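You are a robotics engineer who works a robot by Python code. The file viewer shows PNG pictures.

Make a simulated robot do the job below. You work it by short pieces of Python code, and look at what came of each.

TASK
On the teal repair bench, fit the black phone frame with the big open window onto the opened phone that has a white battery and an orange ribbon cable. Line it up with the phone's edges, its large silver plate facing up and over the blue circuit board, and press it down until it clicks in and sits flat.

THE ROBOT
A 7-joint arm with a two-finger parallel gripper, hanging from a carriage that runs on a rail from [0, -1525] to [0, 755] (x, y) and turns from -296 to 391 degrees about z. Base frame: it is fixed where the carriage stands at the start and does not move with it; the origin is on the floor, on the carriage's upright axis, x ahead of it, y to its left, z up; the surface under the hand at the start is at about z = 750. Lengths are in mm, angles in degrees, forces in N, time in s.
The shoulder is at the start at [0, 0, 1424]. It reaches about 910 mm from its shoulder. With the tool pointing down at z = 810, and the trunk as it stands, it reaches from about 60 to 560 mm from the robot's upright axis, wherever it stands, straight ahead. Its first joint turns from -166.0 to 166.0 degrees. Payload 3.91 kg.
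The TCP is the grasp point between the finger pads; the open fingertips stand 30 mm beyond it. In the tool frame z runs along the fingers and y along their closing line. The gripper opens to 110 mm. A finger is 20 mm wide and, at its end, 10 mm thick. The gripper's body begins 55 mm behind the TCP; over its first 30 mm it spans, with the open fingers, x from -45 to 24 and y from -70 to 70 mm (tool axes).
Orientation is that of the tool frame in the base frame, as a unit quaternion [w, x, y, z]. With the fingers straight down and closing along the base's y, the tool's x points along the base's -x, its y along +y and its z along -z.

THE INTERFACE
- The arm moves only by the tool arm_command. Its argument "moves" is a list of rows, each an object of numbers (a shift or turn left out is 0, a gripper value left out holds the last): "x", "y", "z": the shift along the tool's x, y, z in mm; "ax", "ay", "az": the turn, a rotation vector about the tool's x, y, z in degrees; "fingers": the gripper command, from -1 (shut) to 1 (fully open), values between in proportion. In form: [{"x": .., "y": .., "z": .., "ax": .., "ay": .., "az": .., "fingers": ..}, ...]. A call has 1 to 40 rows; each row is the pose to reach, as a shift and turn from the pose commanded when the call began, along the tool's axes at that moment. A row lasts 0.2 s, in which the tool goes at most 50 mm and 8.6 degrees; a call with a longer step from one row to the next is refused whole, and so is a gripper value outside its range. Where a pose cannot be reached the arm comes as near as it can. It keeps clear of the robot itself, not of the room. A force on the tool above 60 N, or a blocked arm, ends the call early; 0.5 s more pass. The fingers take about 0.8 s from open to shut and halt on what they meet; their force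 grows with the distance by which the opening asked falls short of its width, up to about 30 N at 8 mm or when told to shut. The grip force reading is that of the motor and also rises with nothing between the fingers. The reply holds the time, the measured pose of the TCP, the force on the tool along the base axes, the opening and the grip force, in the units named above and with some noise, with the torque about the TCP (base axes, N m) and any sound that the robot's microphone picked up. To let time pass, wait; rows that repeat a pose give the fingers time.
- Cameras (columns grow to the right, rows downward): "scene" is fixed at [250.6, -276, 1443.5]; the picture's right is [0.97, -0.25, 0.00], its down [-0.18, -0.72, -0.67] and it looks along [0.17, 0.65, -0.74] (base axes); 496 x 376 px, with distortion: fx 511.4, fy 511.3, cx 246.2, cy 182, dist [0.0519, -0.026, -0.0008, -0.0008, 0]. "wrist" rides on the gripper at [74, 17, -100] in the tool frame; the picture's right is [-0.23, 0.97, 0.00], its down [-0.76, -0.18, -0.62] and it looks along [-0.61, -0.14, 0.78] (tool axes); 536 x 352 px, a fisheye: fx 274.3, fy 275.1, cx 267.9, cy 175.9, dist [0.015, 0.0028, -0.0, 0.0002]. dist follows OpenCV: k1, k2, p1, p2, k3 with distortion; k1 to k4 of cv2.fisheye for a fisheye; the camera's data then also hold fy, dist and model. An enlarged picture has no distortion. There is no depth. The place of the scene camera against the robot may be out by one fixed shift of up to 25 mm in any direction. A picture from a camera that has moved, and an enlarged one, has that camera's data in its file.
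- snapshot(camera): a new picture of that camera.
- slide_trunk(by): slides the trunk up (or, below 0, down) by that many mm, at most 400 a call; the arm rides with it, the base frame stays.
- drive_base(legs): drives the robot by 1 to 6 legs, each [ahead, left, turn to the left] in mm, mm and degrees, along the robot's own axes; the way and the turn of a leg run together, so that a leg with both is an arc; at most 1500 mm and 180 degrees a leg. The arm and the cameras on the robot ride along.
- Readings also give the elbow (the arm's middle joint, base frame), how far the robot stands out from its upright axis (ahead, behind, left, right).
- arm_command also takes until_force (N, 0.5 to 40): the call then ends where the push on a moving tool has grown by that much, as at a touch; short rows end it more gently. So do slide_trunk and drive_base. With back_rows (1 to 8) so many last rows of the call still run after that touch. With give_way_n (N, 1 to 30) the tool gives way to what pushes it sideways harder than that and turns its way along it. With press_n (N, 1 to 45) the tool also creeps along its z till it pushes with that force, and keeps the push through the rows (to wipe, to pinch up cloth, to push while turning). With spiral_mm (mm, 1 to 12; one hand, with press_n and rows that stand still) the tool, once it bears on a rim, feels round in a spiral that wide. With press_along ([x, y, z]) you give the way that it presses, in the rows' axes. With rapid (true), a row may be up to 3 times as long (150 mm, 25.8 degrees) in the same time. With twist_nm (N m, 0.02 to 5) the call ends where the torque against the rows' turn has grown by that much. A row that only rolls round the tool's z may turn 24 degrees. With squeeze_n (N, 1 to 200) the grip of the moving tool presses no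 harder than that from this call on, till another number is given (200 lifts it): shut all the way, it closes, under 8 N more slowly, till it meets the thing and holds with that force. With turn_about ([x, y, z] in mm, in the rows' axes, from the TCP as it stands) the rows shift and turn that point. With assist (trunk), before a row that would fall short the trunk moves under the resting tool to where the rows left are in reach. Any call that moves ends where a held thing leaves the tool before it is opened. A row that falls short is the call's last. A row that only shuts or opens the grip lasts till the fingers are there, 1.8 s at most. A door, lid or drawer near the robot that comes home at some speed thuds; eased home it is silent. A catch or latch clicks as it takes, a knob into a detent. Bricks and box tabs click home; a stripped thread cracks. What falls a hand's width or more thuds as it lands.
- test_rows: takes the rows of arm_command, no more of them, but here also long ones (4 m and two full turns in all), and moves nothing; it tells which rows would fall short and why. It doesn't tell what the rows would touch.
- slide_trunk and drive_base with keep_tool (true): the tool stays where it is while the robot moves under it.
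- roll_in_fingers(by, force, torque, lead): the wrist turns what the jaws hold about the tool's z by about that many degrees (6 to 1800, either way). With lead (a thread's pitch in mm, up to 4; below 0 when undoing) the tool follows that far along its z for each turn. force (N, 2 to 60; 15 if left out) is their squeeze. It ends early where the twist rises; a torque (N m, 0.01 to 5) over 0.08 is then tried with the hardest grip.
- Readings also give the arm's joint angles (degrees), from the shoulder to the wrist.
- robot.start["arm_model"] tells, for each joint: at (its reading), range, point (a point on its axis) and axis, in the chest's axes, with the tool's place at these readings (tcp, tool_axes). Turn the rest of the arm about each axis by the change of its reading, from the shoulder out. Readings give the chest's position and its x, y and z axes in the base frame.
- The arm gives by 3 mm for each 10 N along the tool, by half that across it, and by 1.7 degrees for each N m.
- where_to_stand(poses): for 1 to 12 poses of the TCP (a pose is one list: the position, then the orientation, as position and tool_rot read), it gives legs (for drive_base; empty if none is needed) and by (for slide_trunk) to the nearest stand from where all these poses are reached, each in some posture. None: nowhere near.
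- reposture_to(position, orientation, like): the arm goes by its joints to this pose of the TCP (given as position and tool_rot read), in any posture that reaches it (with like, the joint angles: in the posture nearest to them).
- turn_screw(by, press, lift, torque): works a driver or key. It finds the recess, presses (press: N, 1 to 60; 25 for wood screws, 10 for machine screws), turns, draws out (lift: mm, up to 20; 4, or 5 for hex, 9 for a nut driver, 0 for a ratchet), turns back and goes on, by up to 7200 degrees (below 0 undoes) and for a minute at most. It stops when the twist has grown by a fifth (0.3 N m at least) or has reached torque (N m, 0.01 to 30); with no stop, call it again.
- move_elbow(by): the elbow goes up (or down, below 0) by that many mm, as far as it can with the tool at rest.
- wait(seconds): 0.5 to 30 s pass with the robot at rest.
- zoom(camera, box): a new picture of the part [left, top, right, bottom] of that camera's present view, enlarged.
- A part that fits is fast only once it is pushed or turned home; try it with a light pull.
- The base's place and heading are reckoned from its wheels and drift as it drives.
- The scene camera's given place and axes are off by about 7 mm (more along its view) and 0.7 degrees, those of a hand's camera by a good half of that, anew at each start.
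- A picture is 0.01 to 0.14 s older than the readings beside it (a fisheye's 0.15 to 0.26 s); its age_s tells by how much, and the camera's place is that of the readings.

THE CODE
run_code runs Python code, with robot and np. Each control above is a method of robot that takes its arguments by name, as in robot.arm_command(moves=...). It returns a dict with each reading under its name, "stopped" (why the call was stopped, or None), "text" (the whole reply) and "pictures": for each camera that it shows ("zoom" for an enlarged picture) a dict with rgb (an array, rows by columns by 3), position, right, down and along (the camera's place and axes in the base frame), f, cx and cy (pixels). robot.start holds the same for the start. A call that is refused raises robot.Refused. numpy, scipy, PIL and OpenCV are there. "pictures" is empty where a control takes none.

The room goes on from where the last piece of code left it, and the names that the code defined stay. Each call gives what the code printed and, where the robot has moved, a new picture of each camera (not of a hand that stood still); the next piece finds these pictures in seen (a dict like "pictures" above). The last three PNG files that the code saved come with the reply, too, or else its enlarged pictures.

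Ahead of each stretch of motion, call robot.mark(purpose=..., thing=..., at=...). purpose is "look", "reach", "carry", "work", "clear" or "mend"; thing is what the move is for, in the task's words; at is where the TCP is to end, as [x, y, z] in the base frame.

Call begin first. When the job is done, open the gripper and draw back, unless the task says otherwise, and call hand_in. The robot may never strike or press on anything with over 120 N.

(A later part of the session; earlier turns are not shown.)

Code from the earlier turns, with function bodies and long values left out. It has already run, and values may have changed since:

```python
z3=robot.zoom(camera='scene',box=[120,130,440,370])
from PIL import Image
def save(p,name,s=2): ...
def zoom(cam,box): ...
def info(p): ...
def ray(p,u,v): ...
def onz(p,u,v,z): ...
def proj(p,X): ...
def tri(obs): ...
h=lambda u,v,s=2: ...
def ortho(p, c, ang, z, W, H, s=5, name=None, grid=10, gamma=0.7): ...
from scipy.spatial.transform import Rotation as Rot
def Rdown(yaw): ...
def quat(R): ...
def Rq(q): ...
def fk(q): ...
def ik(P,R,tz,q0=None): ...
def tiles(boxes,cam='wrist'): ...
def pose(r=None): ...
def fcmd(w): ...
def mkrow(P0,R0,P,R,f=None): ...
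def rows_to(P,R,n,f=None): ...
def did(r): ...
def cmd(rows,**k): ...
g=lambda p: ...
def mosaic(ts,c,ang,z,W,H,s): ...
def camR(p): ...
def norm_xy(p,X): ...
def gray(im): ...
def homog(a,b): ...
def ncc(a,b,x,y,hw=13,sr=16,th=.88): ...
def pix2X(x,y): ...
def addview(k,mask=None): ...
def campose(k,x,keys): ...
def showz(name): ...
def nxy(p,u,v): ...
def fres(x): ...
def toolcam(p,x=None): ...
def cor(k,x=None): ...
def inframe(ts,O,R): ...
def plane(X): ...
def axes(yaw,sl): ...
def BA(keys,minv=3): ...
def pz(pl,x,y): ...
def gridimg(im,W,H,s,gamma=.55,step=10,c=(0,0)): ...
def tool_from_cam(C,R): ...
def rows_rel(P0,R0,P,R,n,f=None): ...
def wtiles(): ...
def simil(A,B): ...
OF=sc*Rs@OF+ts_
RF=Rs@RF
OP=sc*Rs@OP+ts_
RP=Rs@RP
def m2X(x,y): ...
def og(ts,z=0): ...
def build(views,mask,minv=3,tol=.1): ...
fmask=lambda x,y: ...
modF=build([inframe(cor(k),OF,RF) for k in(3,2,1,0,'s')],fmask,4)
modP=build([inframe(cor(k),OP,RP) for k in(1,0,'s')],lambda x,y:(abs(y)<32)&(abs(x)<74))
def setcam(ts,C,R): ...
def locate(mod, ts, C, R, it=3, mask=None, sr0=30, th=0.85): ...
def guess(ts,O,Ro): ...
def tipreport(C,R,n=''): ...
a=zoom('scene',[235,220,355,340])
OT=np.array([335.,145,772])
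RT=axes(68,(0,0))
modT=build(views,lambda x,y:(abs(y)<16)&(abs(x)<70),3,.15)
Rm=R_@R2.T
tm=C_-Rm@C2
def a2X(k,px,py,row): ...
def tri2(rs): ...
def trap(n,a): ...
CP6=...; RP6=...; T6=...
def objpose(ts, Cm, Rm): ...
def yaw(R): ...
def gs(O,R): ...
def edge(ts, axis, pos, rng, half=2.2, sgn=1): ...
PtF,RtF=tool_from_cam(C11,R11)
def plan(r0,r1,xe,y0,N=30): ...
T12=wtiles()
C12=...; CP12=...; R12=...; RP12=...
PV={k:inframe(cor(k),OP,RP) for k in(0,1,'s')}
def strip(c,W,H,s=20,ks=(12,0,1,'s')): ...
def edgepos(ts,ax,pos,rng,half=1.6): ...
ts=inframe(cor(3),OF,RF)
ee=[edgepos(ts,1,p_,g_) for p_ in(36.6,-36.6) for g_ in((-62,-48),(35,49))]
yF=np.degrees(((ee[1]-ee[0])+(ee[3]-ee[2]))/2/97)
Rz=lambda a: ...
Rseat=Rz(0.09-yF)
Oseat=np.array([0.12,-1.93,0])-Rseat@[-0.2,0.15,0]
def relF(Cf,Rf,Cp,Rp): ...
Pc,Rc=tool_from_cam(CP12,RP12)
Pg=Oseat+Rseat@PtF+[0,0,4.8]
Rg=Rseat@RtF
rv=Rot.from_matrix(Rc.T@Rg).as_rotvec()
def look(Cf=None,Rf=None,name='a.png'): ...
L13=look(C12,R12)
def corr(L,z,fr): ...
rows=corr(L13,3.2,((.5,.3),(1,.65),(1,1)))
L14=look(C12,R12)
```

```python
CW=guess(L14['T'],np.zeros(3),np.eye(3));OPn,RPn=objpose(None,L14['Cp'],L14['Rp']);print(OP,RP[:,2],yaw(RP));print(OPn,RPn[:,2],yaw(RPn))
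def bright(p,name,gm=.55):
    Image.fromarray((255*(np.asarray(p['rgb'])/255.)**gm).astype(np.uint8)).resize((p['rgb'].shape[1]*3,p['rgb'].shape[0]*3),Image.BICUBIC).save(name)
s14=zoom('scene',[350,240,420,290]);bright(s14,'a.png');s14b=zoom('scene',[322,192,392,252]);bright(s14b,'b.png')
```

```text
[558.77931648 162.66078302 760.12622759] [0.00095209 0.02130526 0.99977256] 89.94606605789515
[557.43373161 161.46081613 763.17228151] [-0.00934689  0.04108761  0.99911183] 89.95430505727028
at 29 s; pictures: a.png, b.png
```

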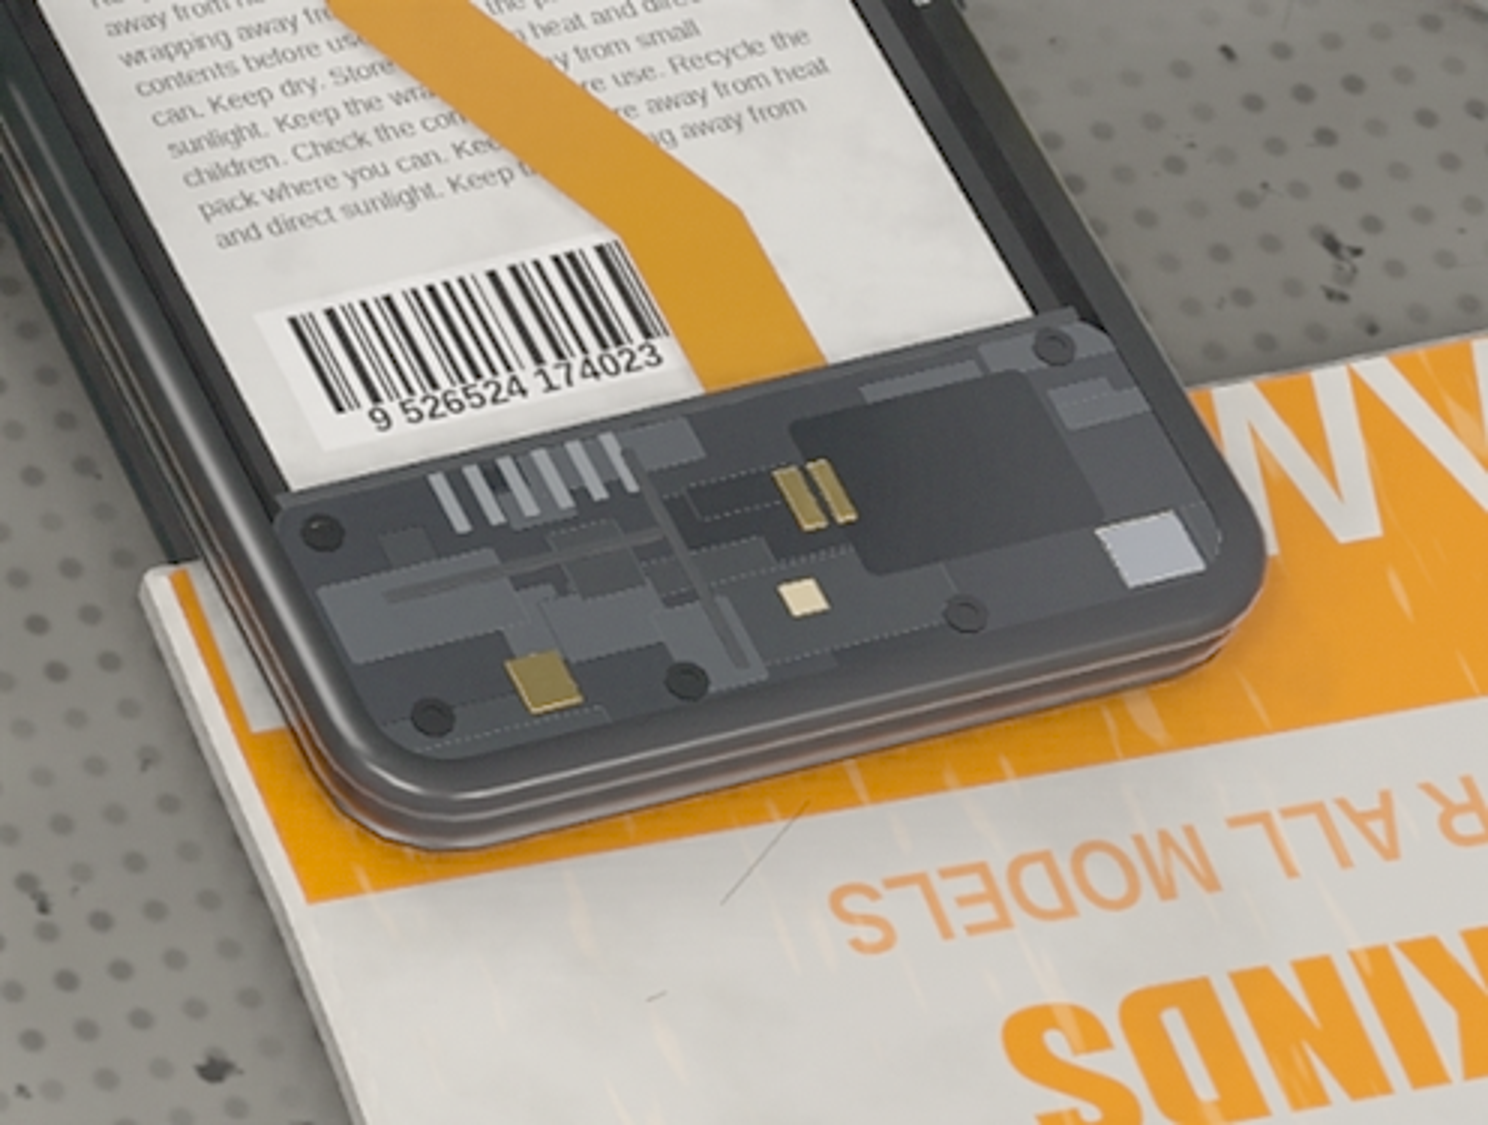

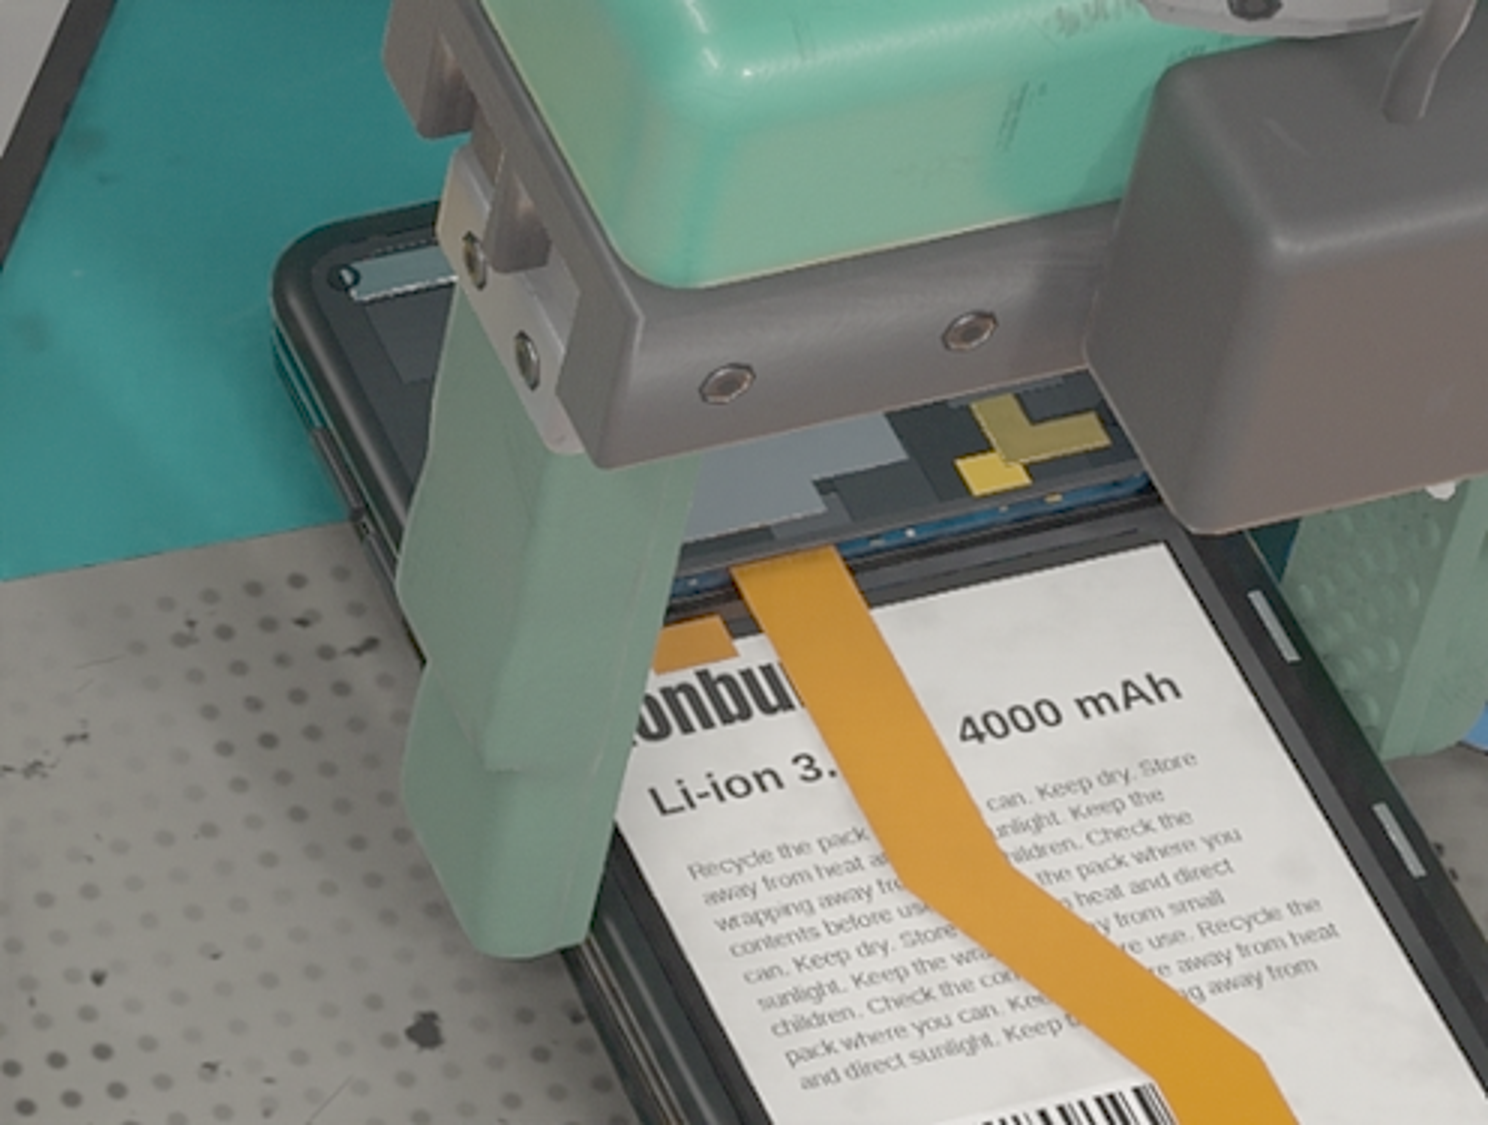

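```python
OP0,RP0=OP,RP;OP,RP=OPn,RPn
robot.mark(purpose='work',thing='black phone frame',at=[559.0,167.7,789.0])
r=cmd([dict(z=z) for z in(.8,1.6,2.3,2.9,3.2,3.2,3.2)])
L15=look(L14['Cf'],L14['Rf'])
CW=guess(L15['T'],np.zeros(3),np.eye(3));o_,r_=objpose(None,L15['Cp'],L15['Rp']);print(o_,r_[:,2],yaw(r_))
s15=zoom('scene',[350,240,420,290]);bright(s15,'b.png')
```

```text
time_s: 30.6
position: [561.2, 166.5, 790.7]
tool_rot: [0.005, 0.706, 0.708, -0.009]
contact_force: [0.2, -1.1, 6.8]
mean force: [-0.16, -0.5, 6.26]
moment: [-0.05, 0.09, -0.03]
grip_width: 73.5
gripper_force: 6.8
joint angles: [-27.4, 37.6, 20.7, 55.5, -13.5, -91.8, 100.2]
elbow: [225.1, 101.5, 1024.5]
joints allow a turn about the tool's z of: [80.0, -290.0]
trunk travel left (down, up): [-207.0, 373.0]
robot x, y, heading: [4.0, 0.5, 0.1]
stands out: [617.0, 99.0, 270.0, 96.0]
chest position: [0.3, -0.9, 1285.0]
chest axes: [[1.0, 0.0, 0.0003], [0.0, 1.0, 0.0], [-0.0003, 0.0, 1.0]]
  located with 149 pts, med 0.031
phone tip centre [ 4.2  -2.01 -1.31] rot [ 0.44 -1.14  0.09]
  located with 65 pts, med 0.033
frame tip centre [ 3.77  0.2  -3.35] rot [ 0.41 -1.28  0.13]
  frame vs seat: shift [ 0.12 -0.14  2.05] rot [ 0.03  0.14 -0.2 ]
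[558.29776947 162.05686857 761.48757144] [-0.00275611  0.03878895  0.99924362] 89.97837275019742
at 31 s; pictures: scene, wrist, a.png, b.png
```

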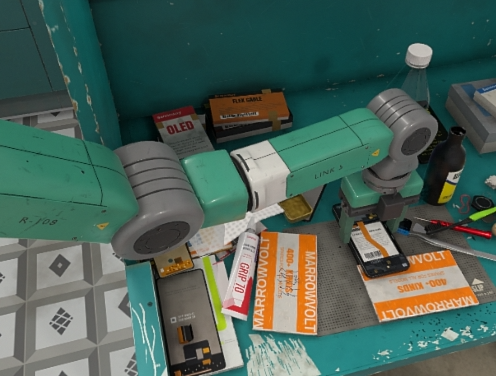

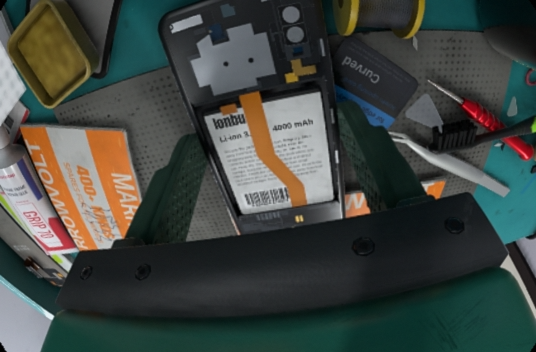

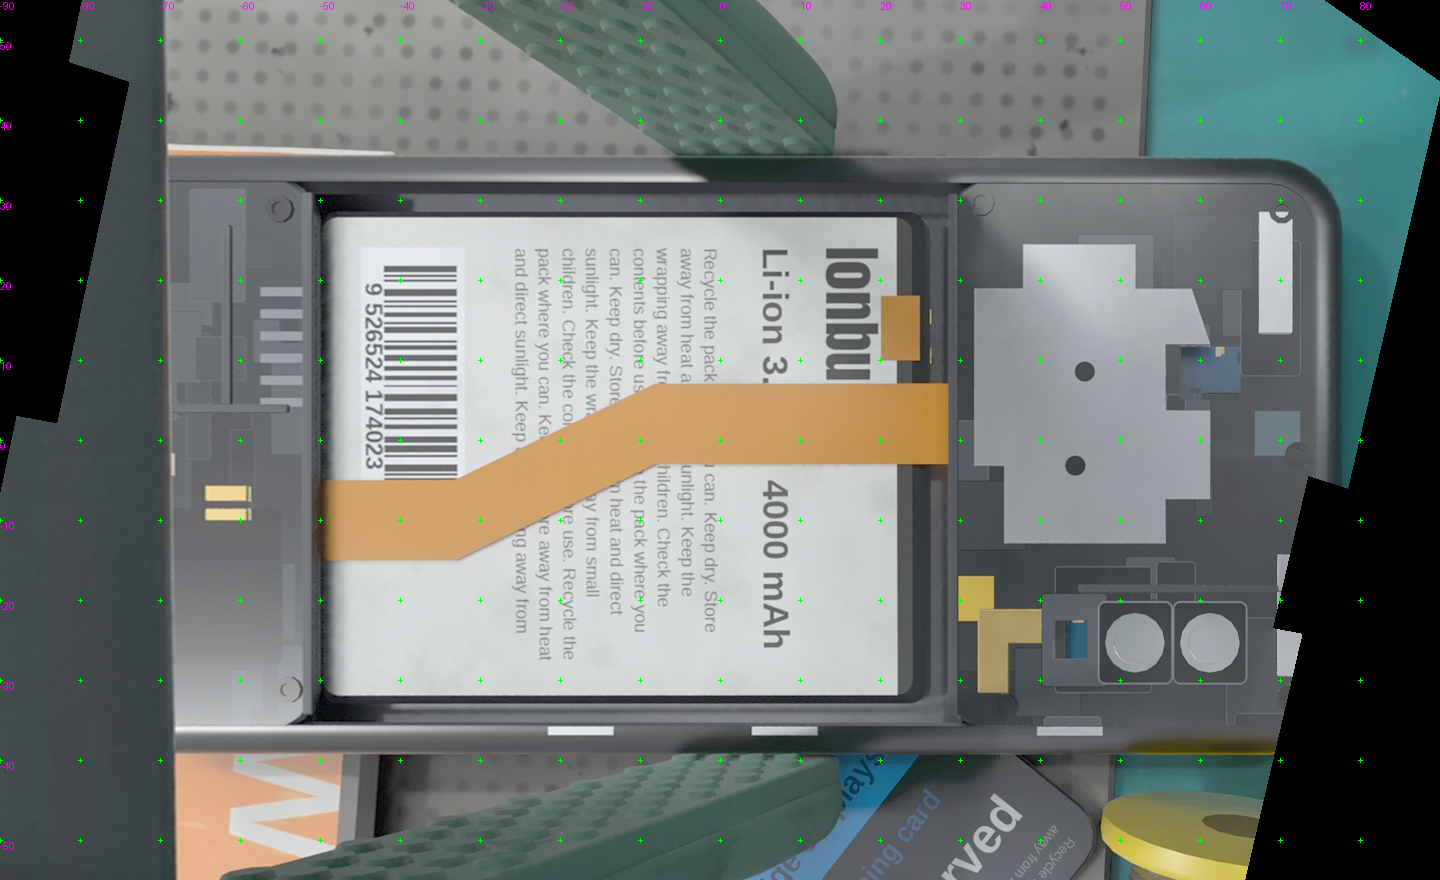

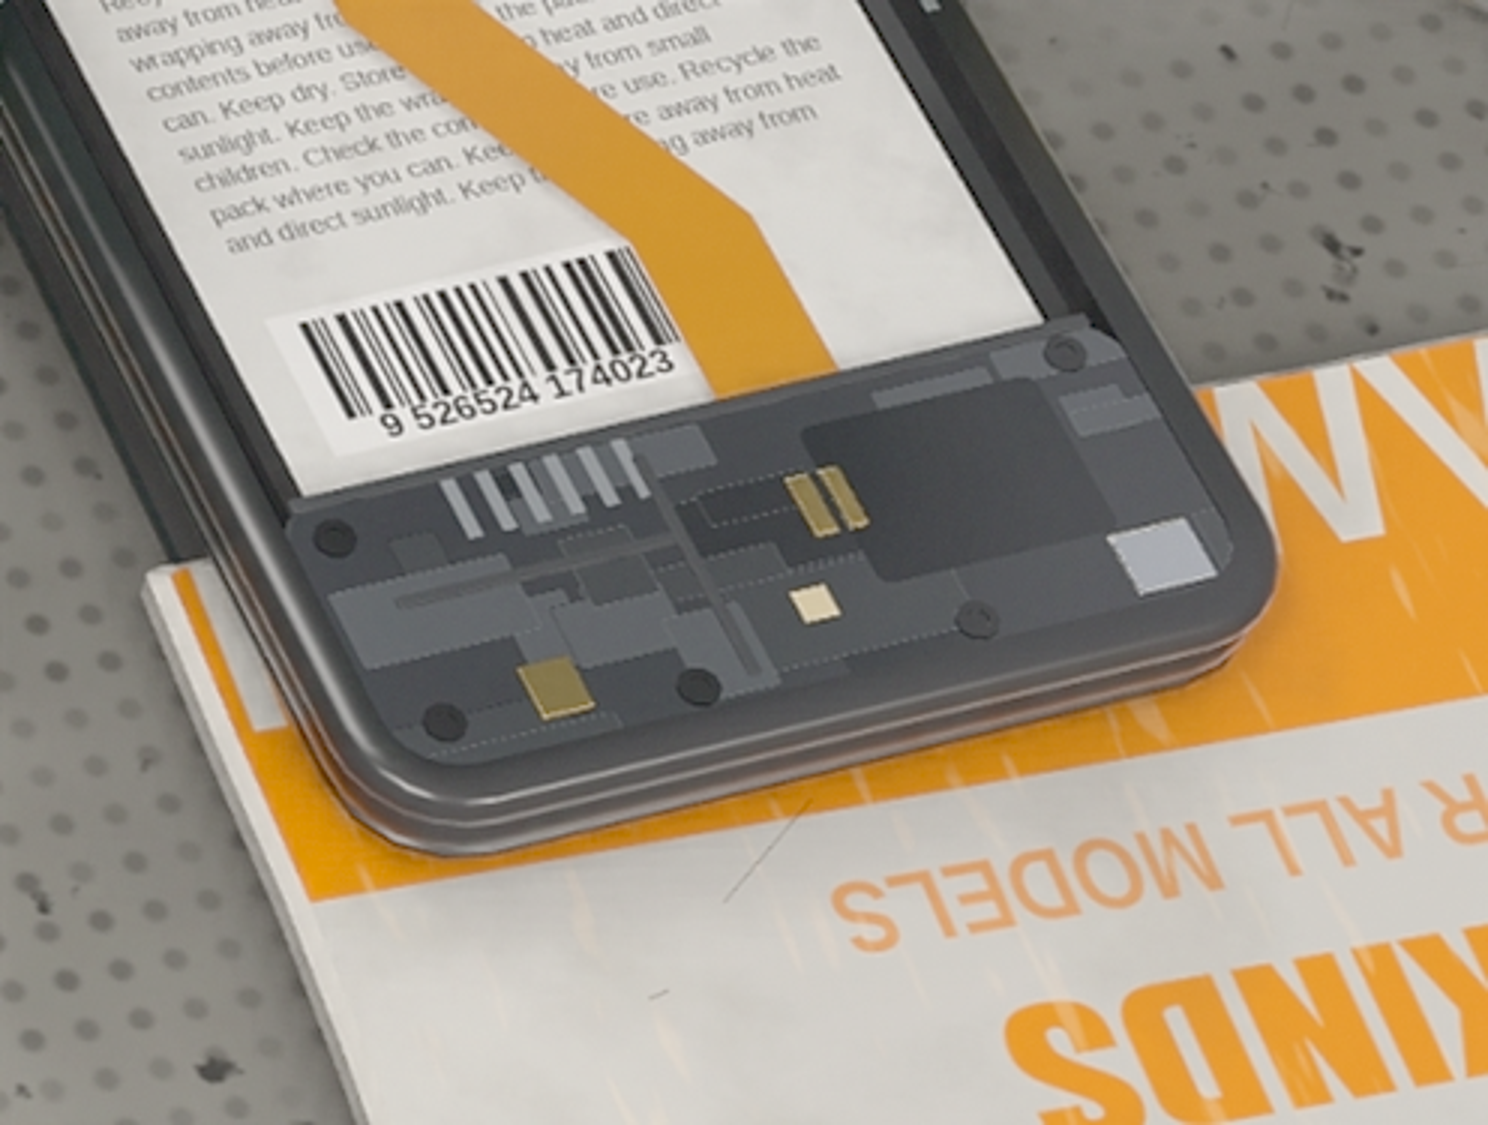

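```python
OP,RP=o_,r_
r=cmd([dict(z=z) for z in(-1.7,-3.6,-5)])
L16=look(L15['Cf'],L15['Rf'])
CW=guess(L16['T'],np.zeros(3),np.eye(3));o_,r_=objpose(None,L16['Cp'],L16['Rp']);print(o_,r_[:,2],yaw(r_))
s16=zoom('scene',[350,240,420,290]);bright(s16,'b.png')
```

```text
time_s: 31.6
position: [559.2, 169.0, 792.0]
tool_rot: [0.005, 0.706, 0.708, -0.009]
contact_force: [-0.7, 0.2, -0.8]
moment: [-0.02, 0.01, 0.01]
grip_width: 73.5
gripper_force: 6.9
joint angles: [-27.5, 37.4, 20.7, 56.3, -13.4, -92.3, 100.2]
elbow: [221.3, 100.7, 1019.3]
joints allow a turn about the tool's z of: [80.0, -290.0]
trunk travel left (down, up): [-207.0, 373.0]
robot x, y, heading: [4.0, 0.5, 0.1]
stands out: [616.0, 99.0, 270.0, 96.0]
chest position: [-0.1, -0.9, 1285.0]
chest axes: [[1.0, 0.0, -0.0001], [0.0, 1.0, 0.0], [0.0001, 0.0, 1.0]]
  located with 149 pts, med 0.03
phone tip centre [ 4.21 -2.02 -1.35] rot [ 0.38 -1.14  0.08]
  located with 65 pts, med 0.034
frame tip centre [ 3.78  0.19 -3.39] rot [ 0.36 -1.29  0.11]
  frame vs seat: shift [ 0.12 -0.14  2.05] rot [ 0.03  0.14 -0.2 ]
[557.32338341 162.97532881 764.60928612] [-0.00447735  0.03919157  0.99922168] 90.04584461044571
at 32 s; pictures: scene, wrist, a.png, b.png
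```

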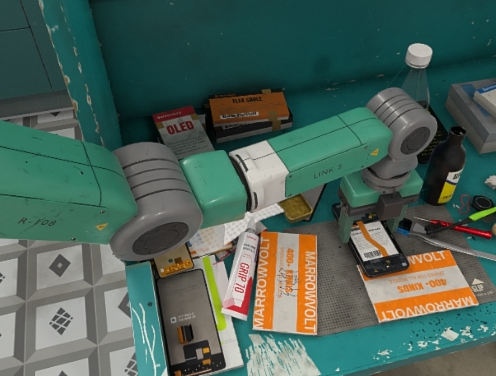

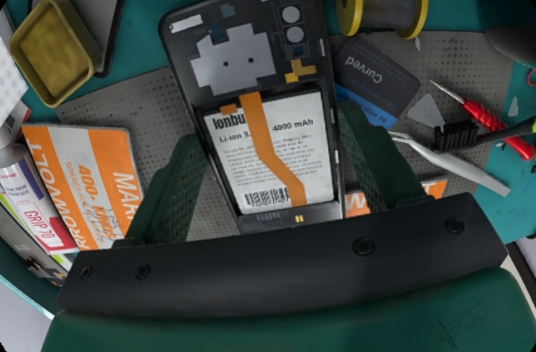

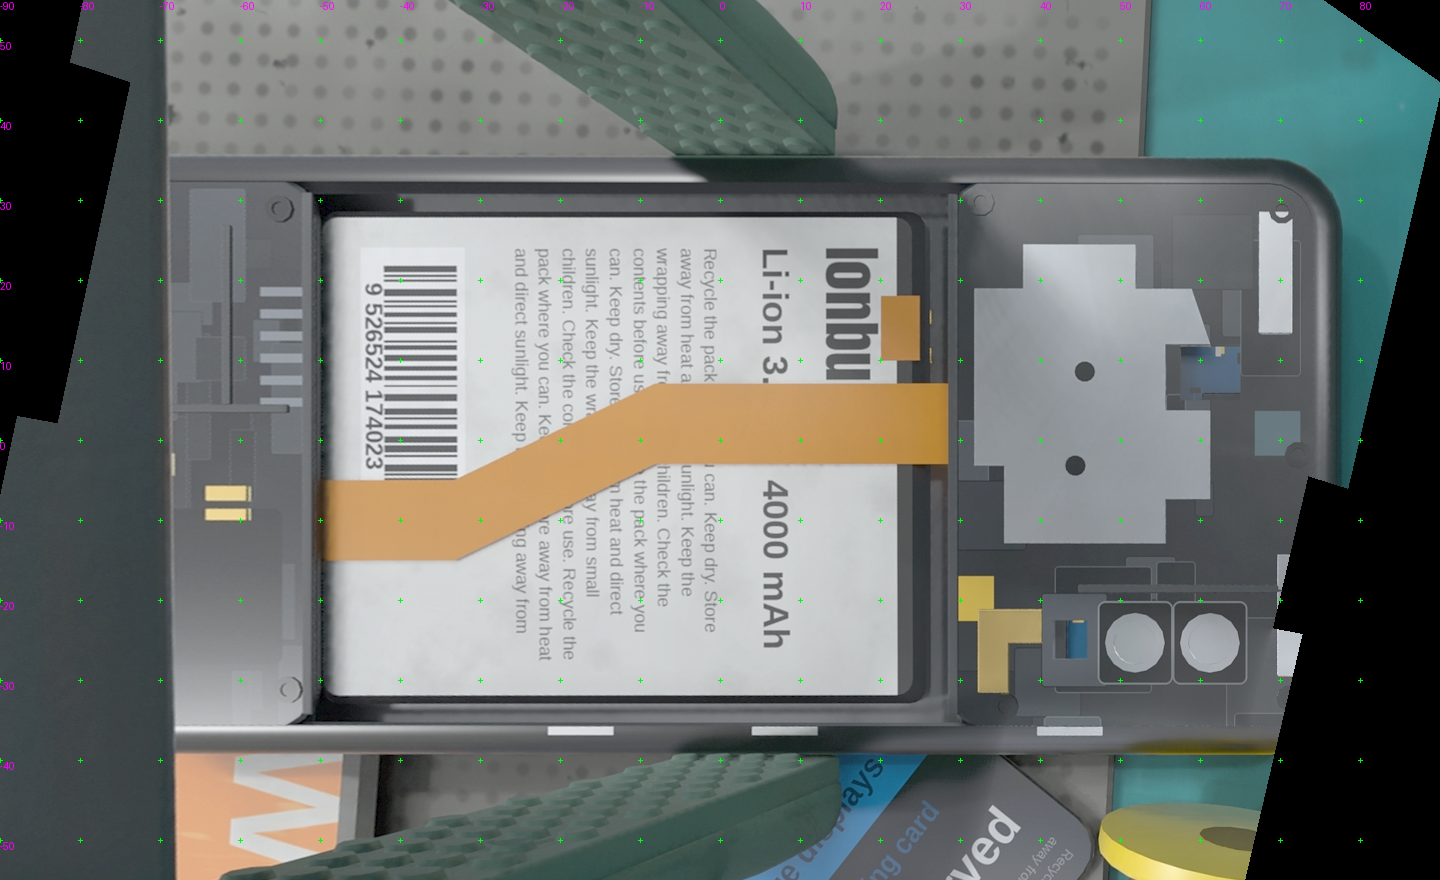

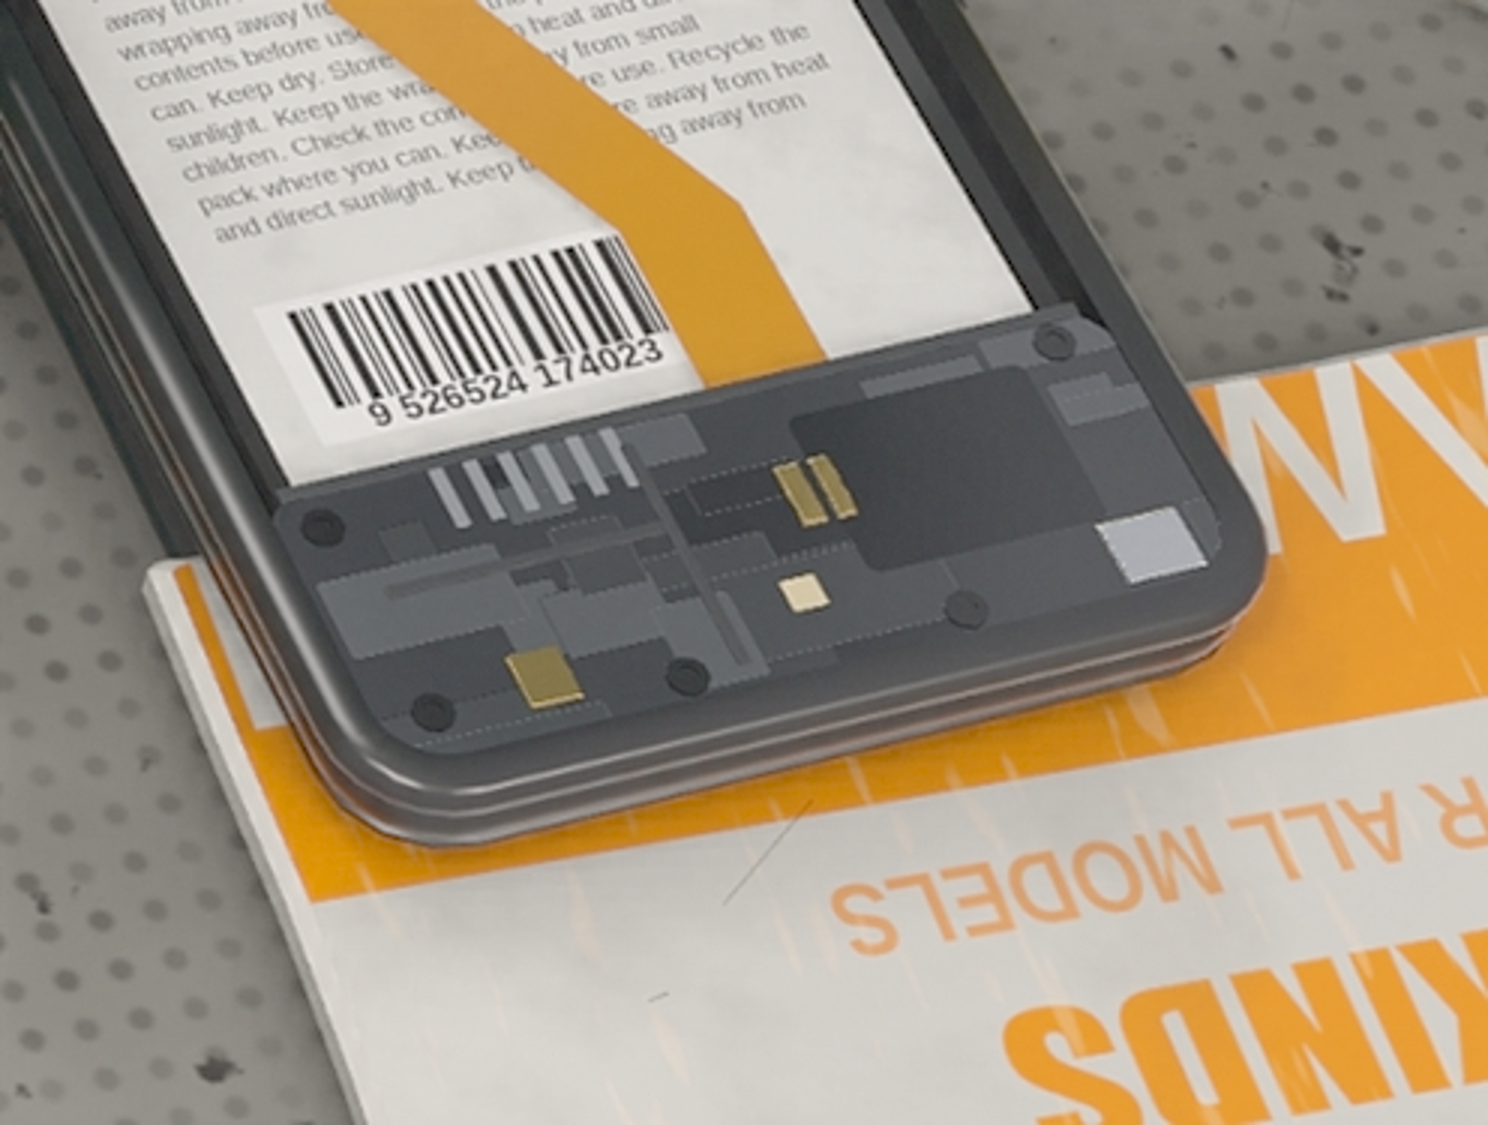

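```python
r=cmd([dict(z=z) for z in(1.3,2.6,3.4)])
robot.mark(purpose='clear',thing='black phone frame',at=[548.0,168.0,890.0])
rows=[dict(fingers=fcmd(90))]
for i in range(1,9):
    s=.5-.5*np.cos(np.pi*i/8);rows.append(dict(z=-100*s,y=-10*s*s,fingers=fcmd(90) if i<4 else 1.0))
r=cmd(rows)
OP=o_-[0,0,2.5];RP=r_
T=wtiles()+tiles([[205,0,335,130]]);Cp,Rp=locate(modP,T,*guess(T,OP,RP),sr0=30,th=.8,mask=lambda x,y:-49<x<24)
Cf,Rf=locate(modF,T,Rseat.T@(Cp-Oseat-[0,0,2]),Rseat.T@Rp,th=.8);relF(Cf,Rf,Cp,Rp)
gridimg(mosaic(setcam(T,Cp,Rp),(0,0),0,0,180,110,8)[0],180,110,8).save('a.png')
bright(zoom('scene',[322,192,418,288]),'b.png',.7)
e=zoom('scene',[120,130,440,370]);Image.fromarray(np.hstack([z3['pictures']['zoom']['rgb'],e['rgb']]).astype(np.uint8)).resize((1984,750),Image.BICUBIC).save('c.png')
```

```text
time_s: 32.3
position: [559.4, 166.6, 790.5]
tool_rot: [0.005, 0.706, 0.708, -0.009]
contact_force: [-1.0, -1.1, 2.0]
moment: [-0.01, 0.04, -0.06]
grip_width: 73.5
gripper_force: 6.1
joint angles: [-27.3, 37.6, 20.7, 55.5, -13.5, -91.8, 100.2]
elbow: [223.5, 99.2, 1025.8]
joints allow a turn about the tool's z of: [80.0, -290.0]
trunk travel left (down, up): [-207.0, 373.0]
robot x, y, heading: [4.0, 0.5, 0.1]
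stands out: [617.0, 99.0, 270.0, 96.0]
chest position: [-0.0, -0.9, 1285.1]
chest axes: [[1.0, 0.0, 0.0], [0.0, 1.0, 0.0], [0.0, 0.0, 1.0]]
time_s: 34.9
position: [549.4, 168.5, 889.0]
tool_rot: [0.005, 0.706, 0.708, -0.009]
contact_force: [0.6, 0.4, -1.2]
moment: [0.01, 0.05, 0.03]
grip_width: 109.5
gripper_force: 0.0
joint angles: [-29.5, 37.4, 20.1, 72.6, -13.8, -108.3, 98.9]
elbow: [222.3, 108.2, 1021.8]
joints allow a turn about the tool's z of: [90.0, -300.0]
trunk travel left (down, up): [-207.0, 373.0]
robot x, y, heading: [4.0, 0.5, 0.1]
stands out: [621.0, 99.0, 271.0, 97.0]
chest position: [-0.0, -1.0, 1285.0]
chest axes: [[1.0, 0.0, 0.0], [0.0, 1.0, -0.0001], [0.0, 0.0001, 1.0]]
  located with 149 pts, med 0.026
  located with 87 pts, med 0.025
  frame vs seat: shift [ 0.12 -0.16  2.2 ] rot [ 0.46 -0.07 -0.27]
at 35 s; pictures: scene, wrist, a.png, b.png, c.png
```

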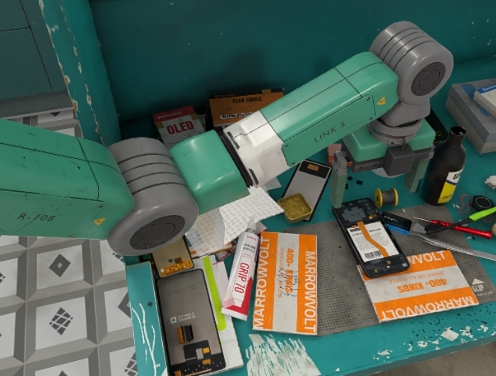

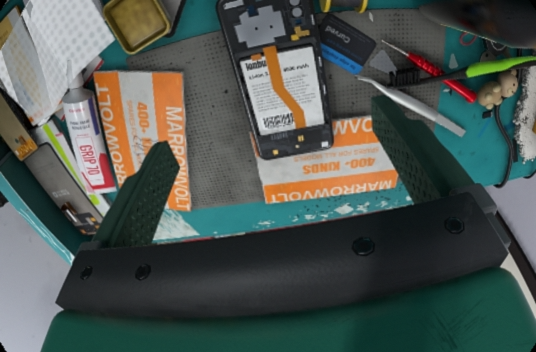

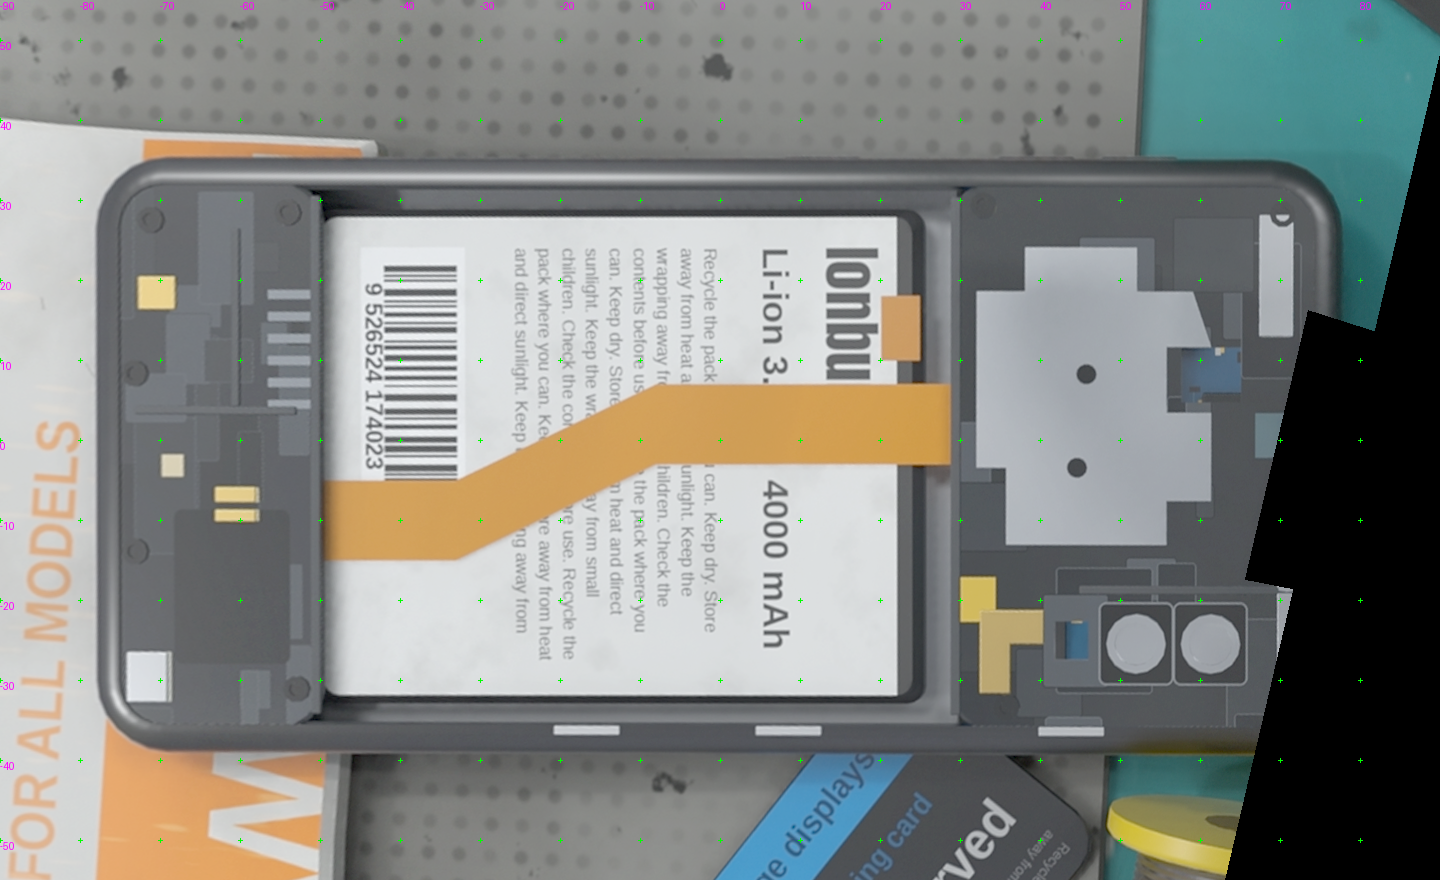

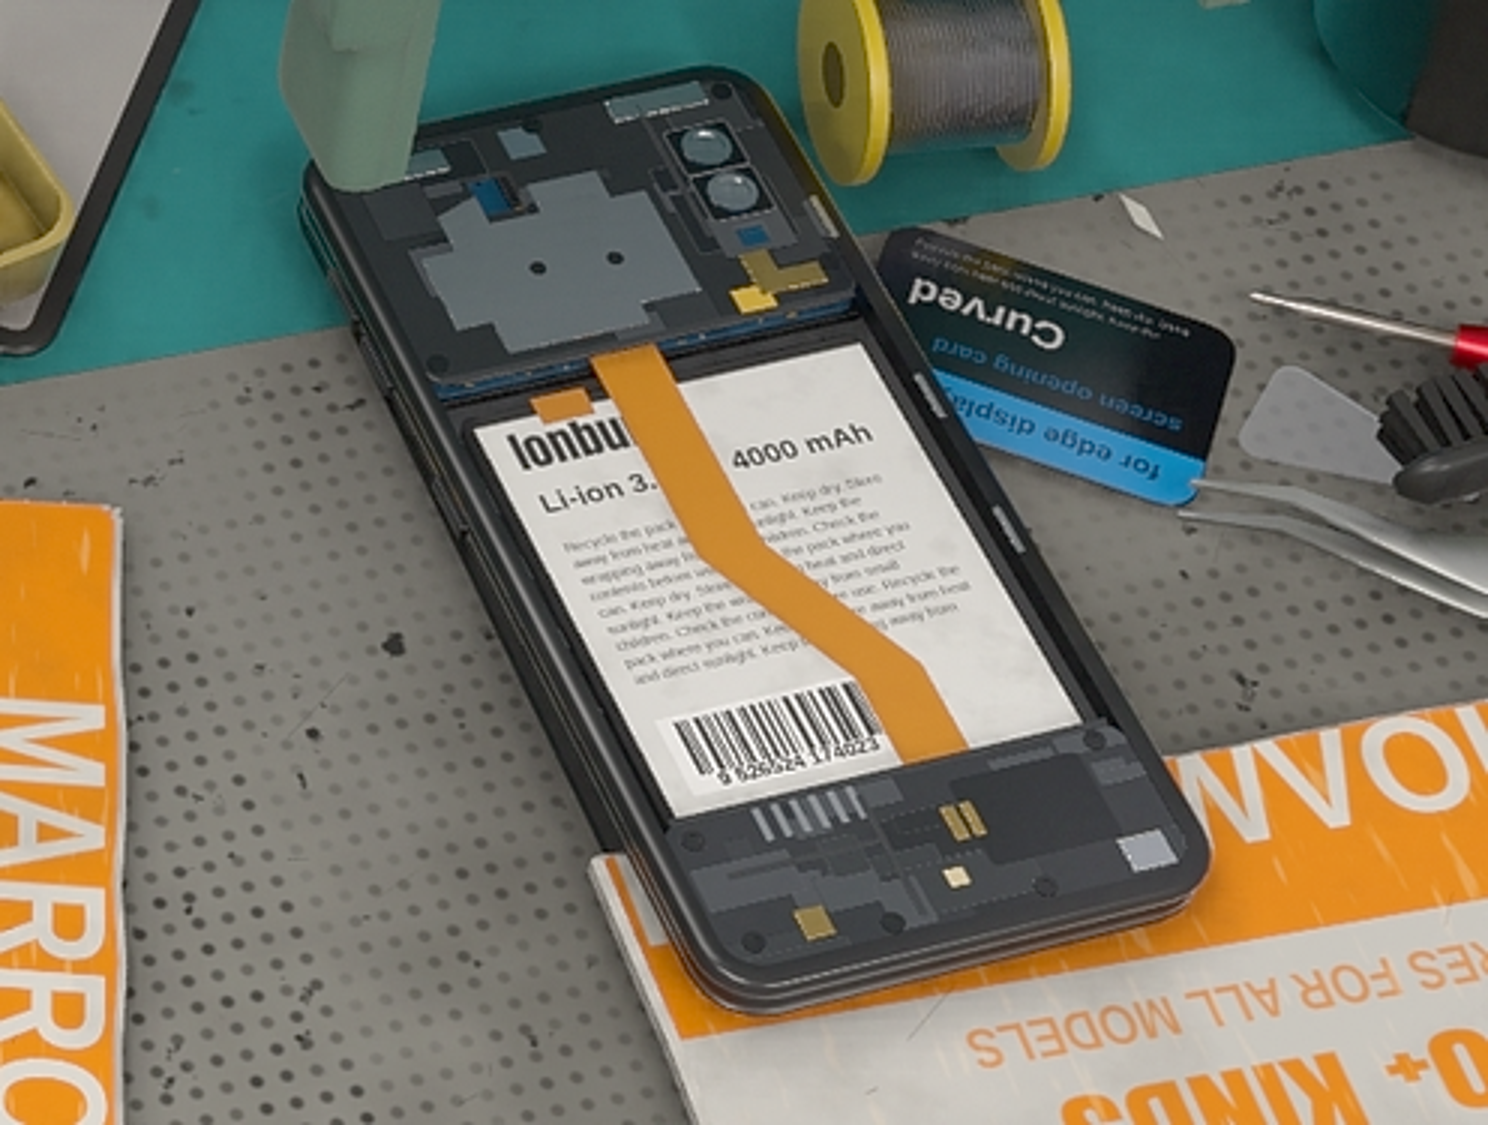

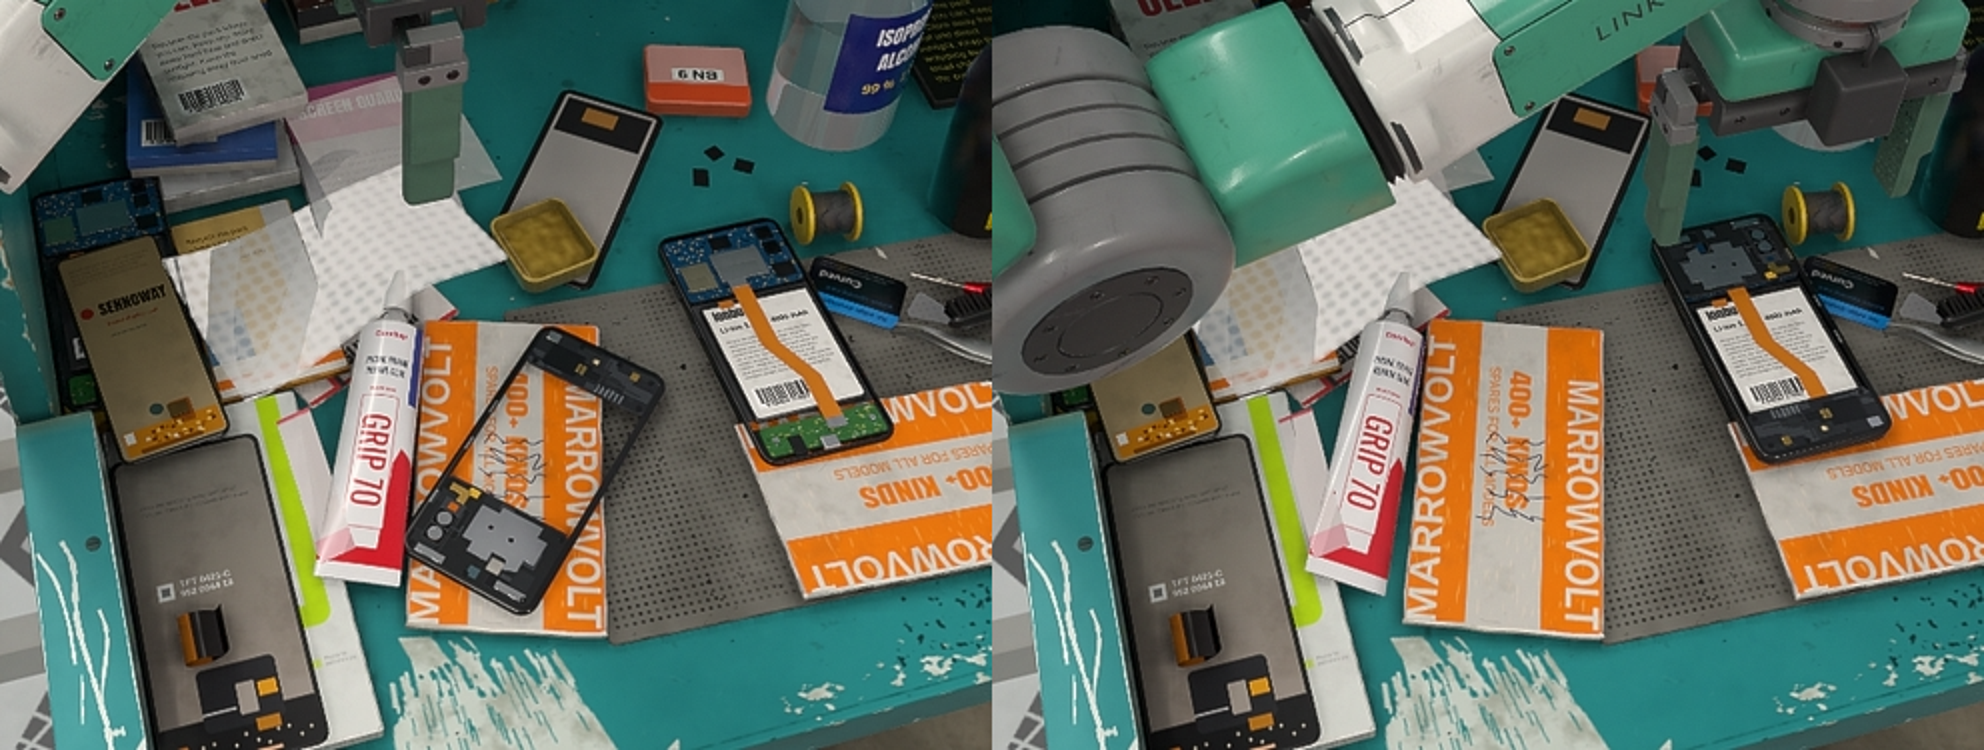

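```python
ts=[zoom('scene',[205,215,285,285]),zoom('scene',[200,260,280,325])]
cs=cor('s')[0];C_,R_=RT.T@(cs['position']-OT),RT.T@camR(cs)
C2,R2=locate(modT,ts,Rm.T@(C_-tm),Rm.T@R_,it=3,sr0=30,th=.7)
Rm2=R_@R2.T;tm2=C_-Rm2@C2
print('tube turn',Rot.from_matrix(Rm2).as_rotvec(degrees=True).round(1),'shift',(Rm2@[0,0,-9]+tm2-[0,0,-9]).round(1))
n=zoom('scene',[235,220,355,340]);nn=setcam([n],cs['position'],camR(cs))[0]
for p_ in([331.5,71.1,759.7],[293.7,86.4,761.3]):print('predicted tail corner px',(proj(nn,OT+RT@(Rm@(RT.T@(np.array(p_)-OT))+tm))*2+[992,0]).round())
Image.fromarray(np.hstack([a['rgb'],n['rgb']]).astype(np.uint8)).resize((1984,750),Image.BICUBIC).save('a.png')
```

```text
located with 31 pts, med 0.053
tube turn [20.3 -2.7 -1.3] shift [ 3.  -1.5 -4.7]
predicted tail corner px [1181.  629.]
predicted tail corner px [1020.  576.]
at 35 s; pictures: a.png
```

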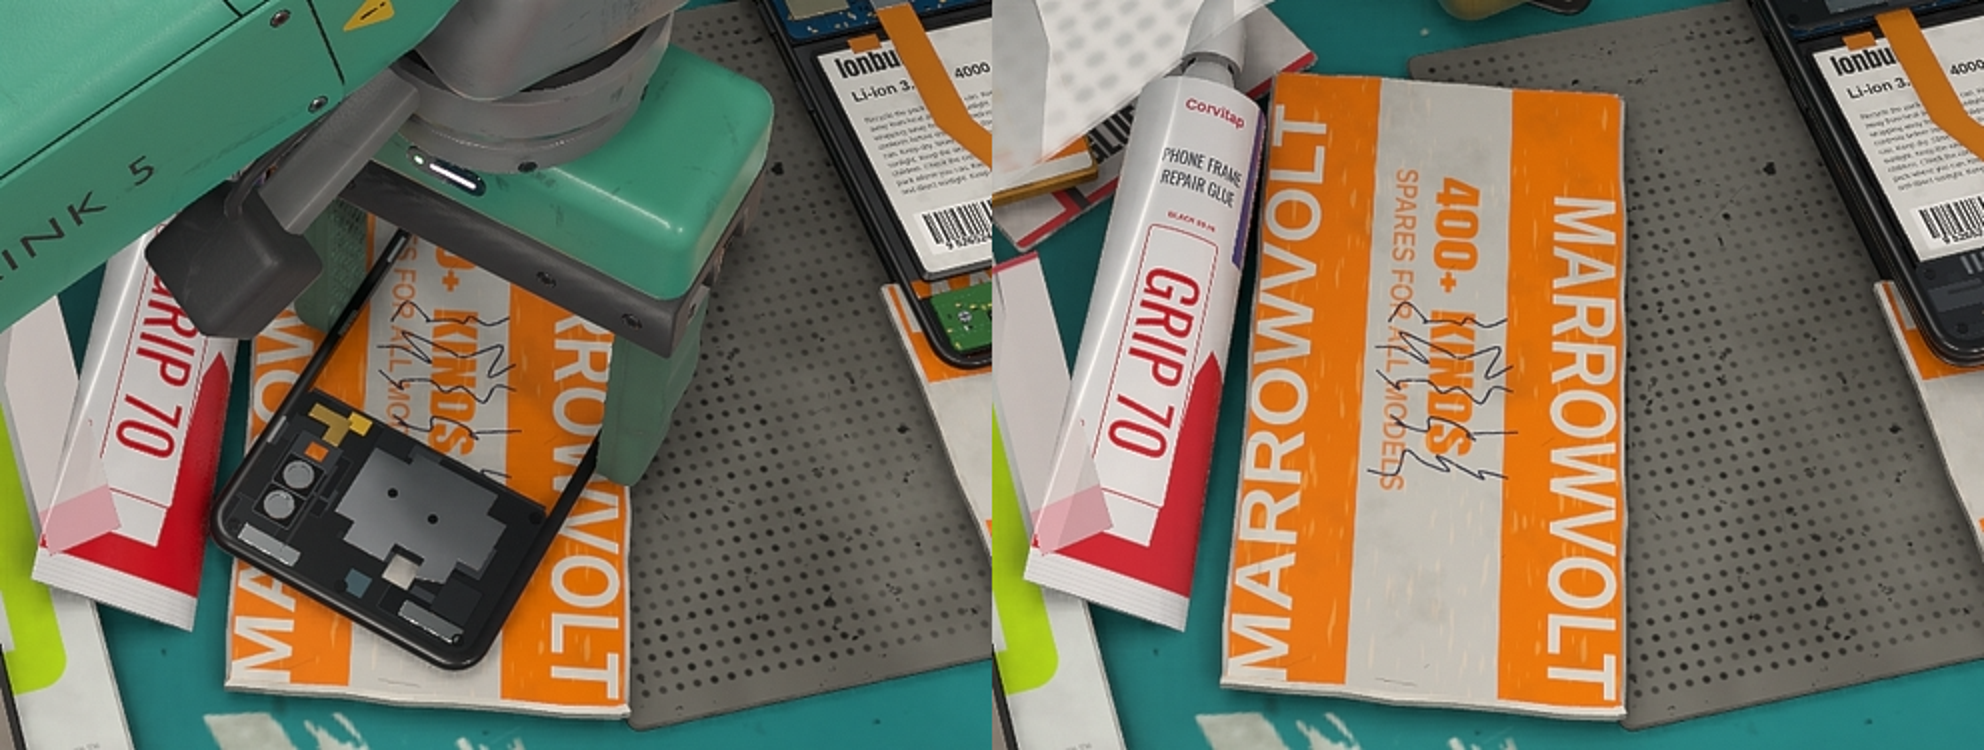

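Request:
hand_in()

```text
Handed in.
```

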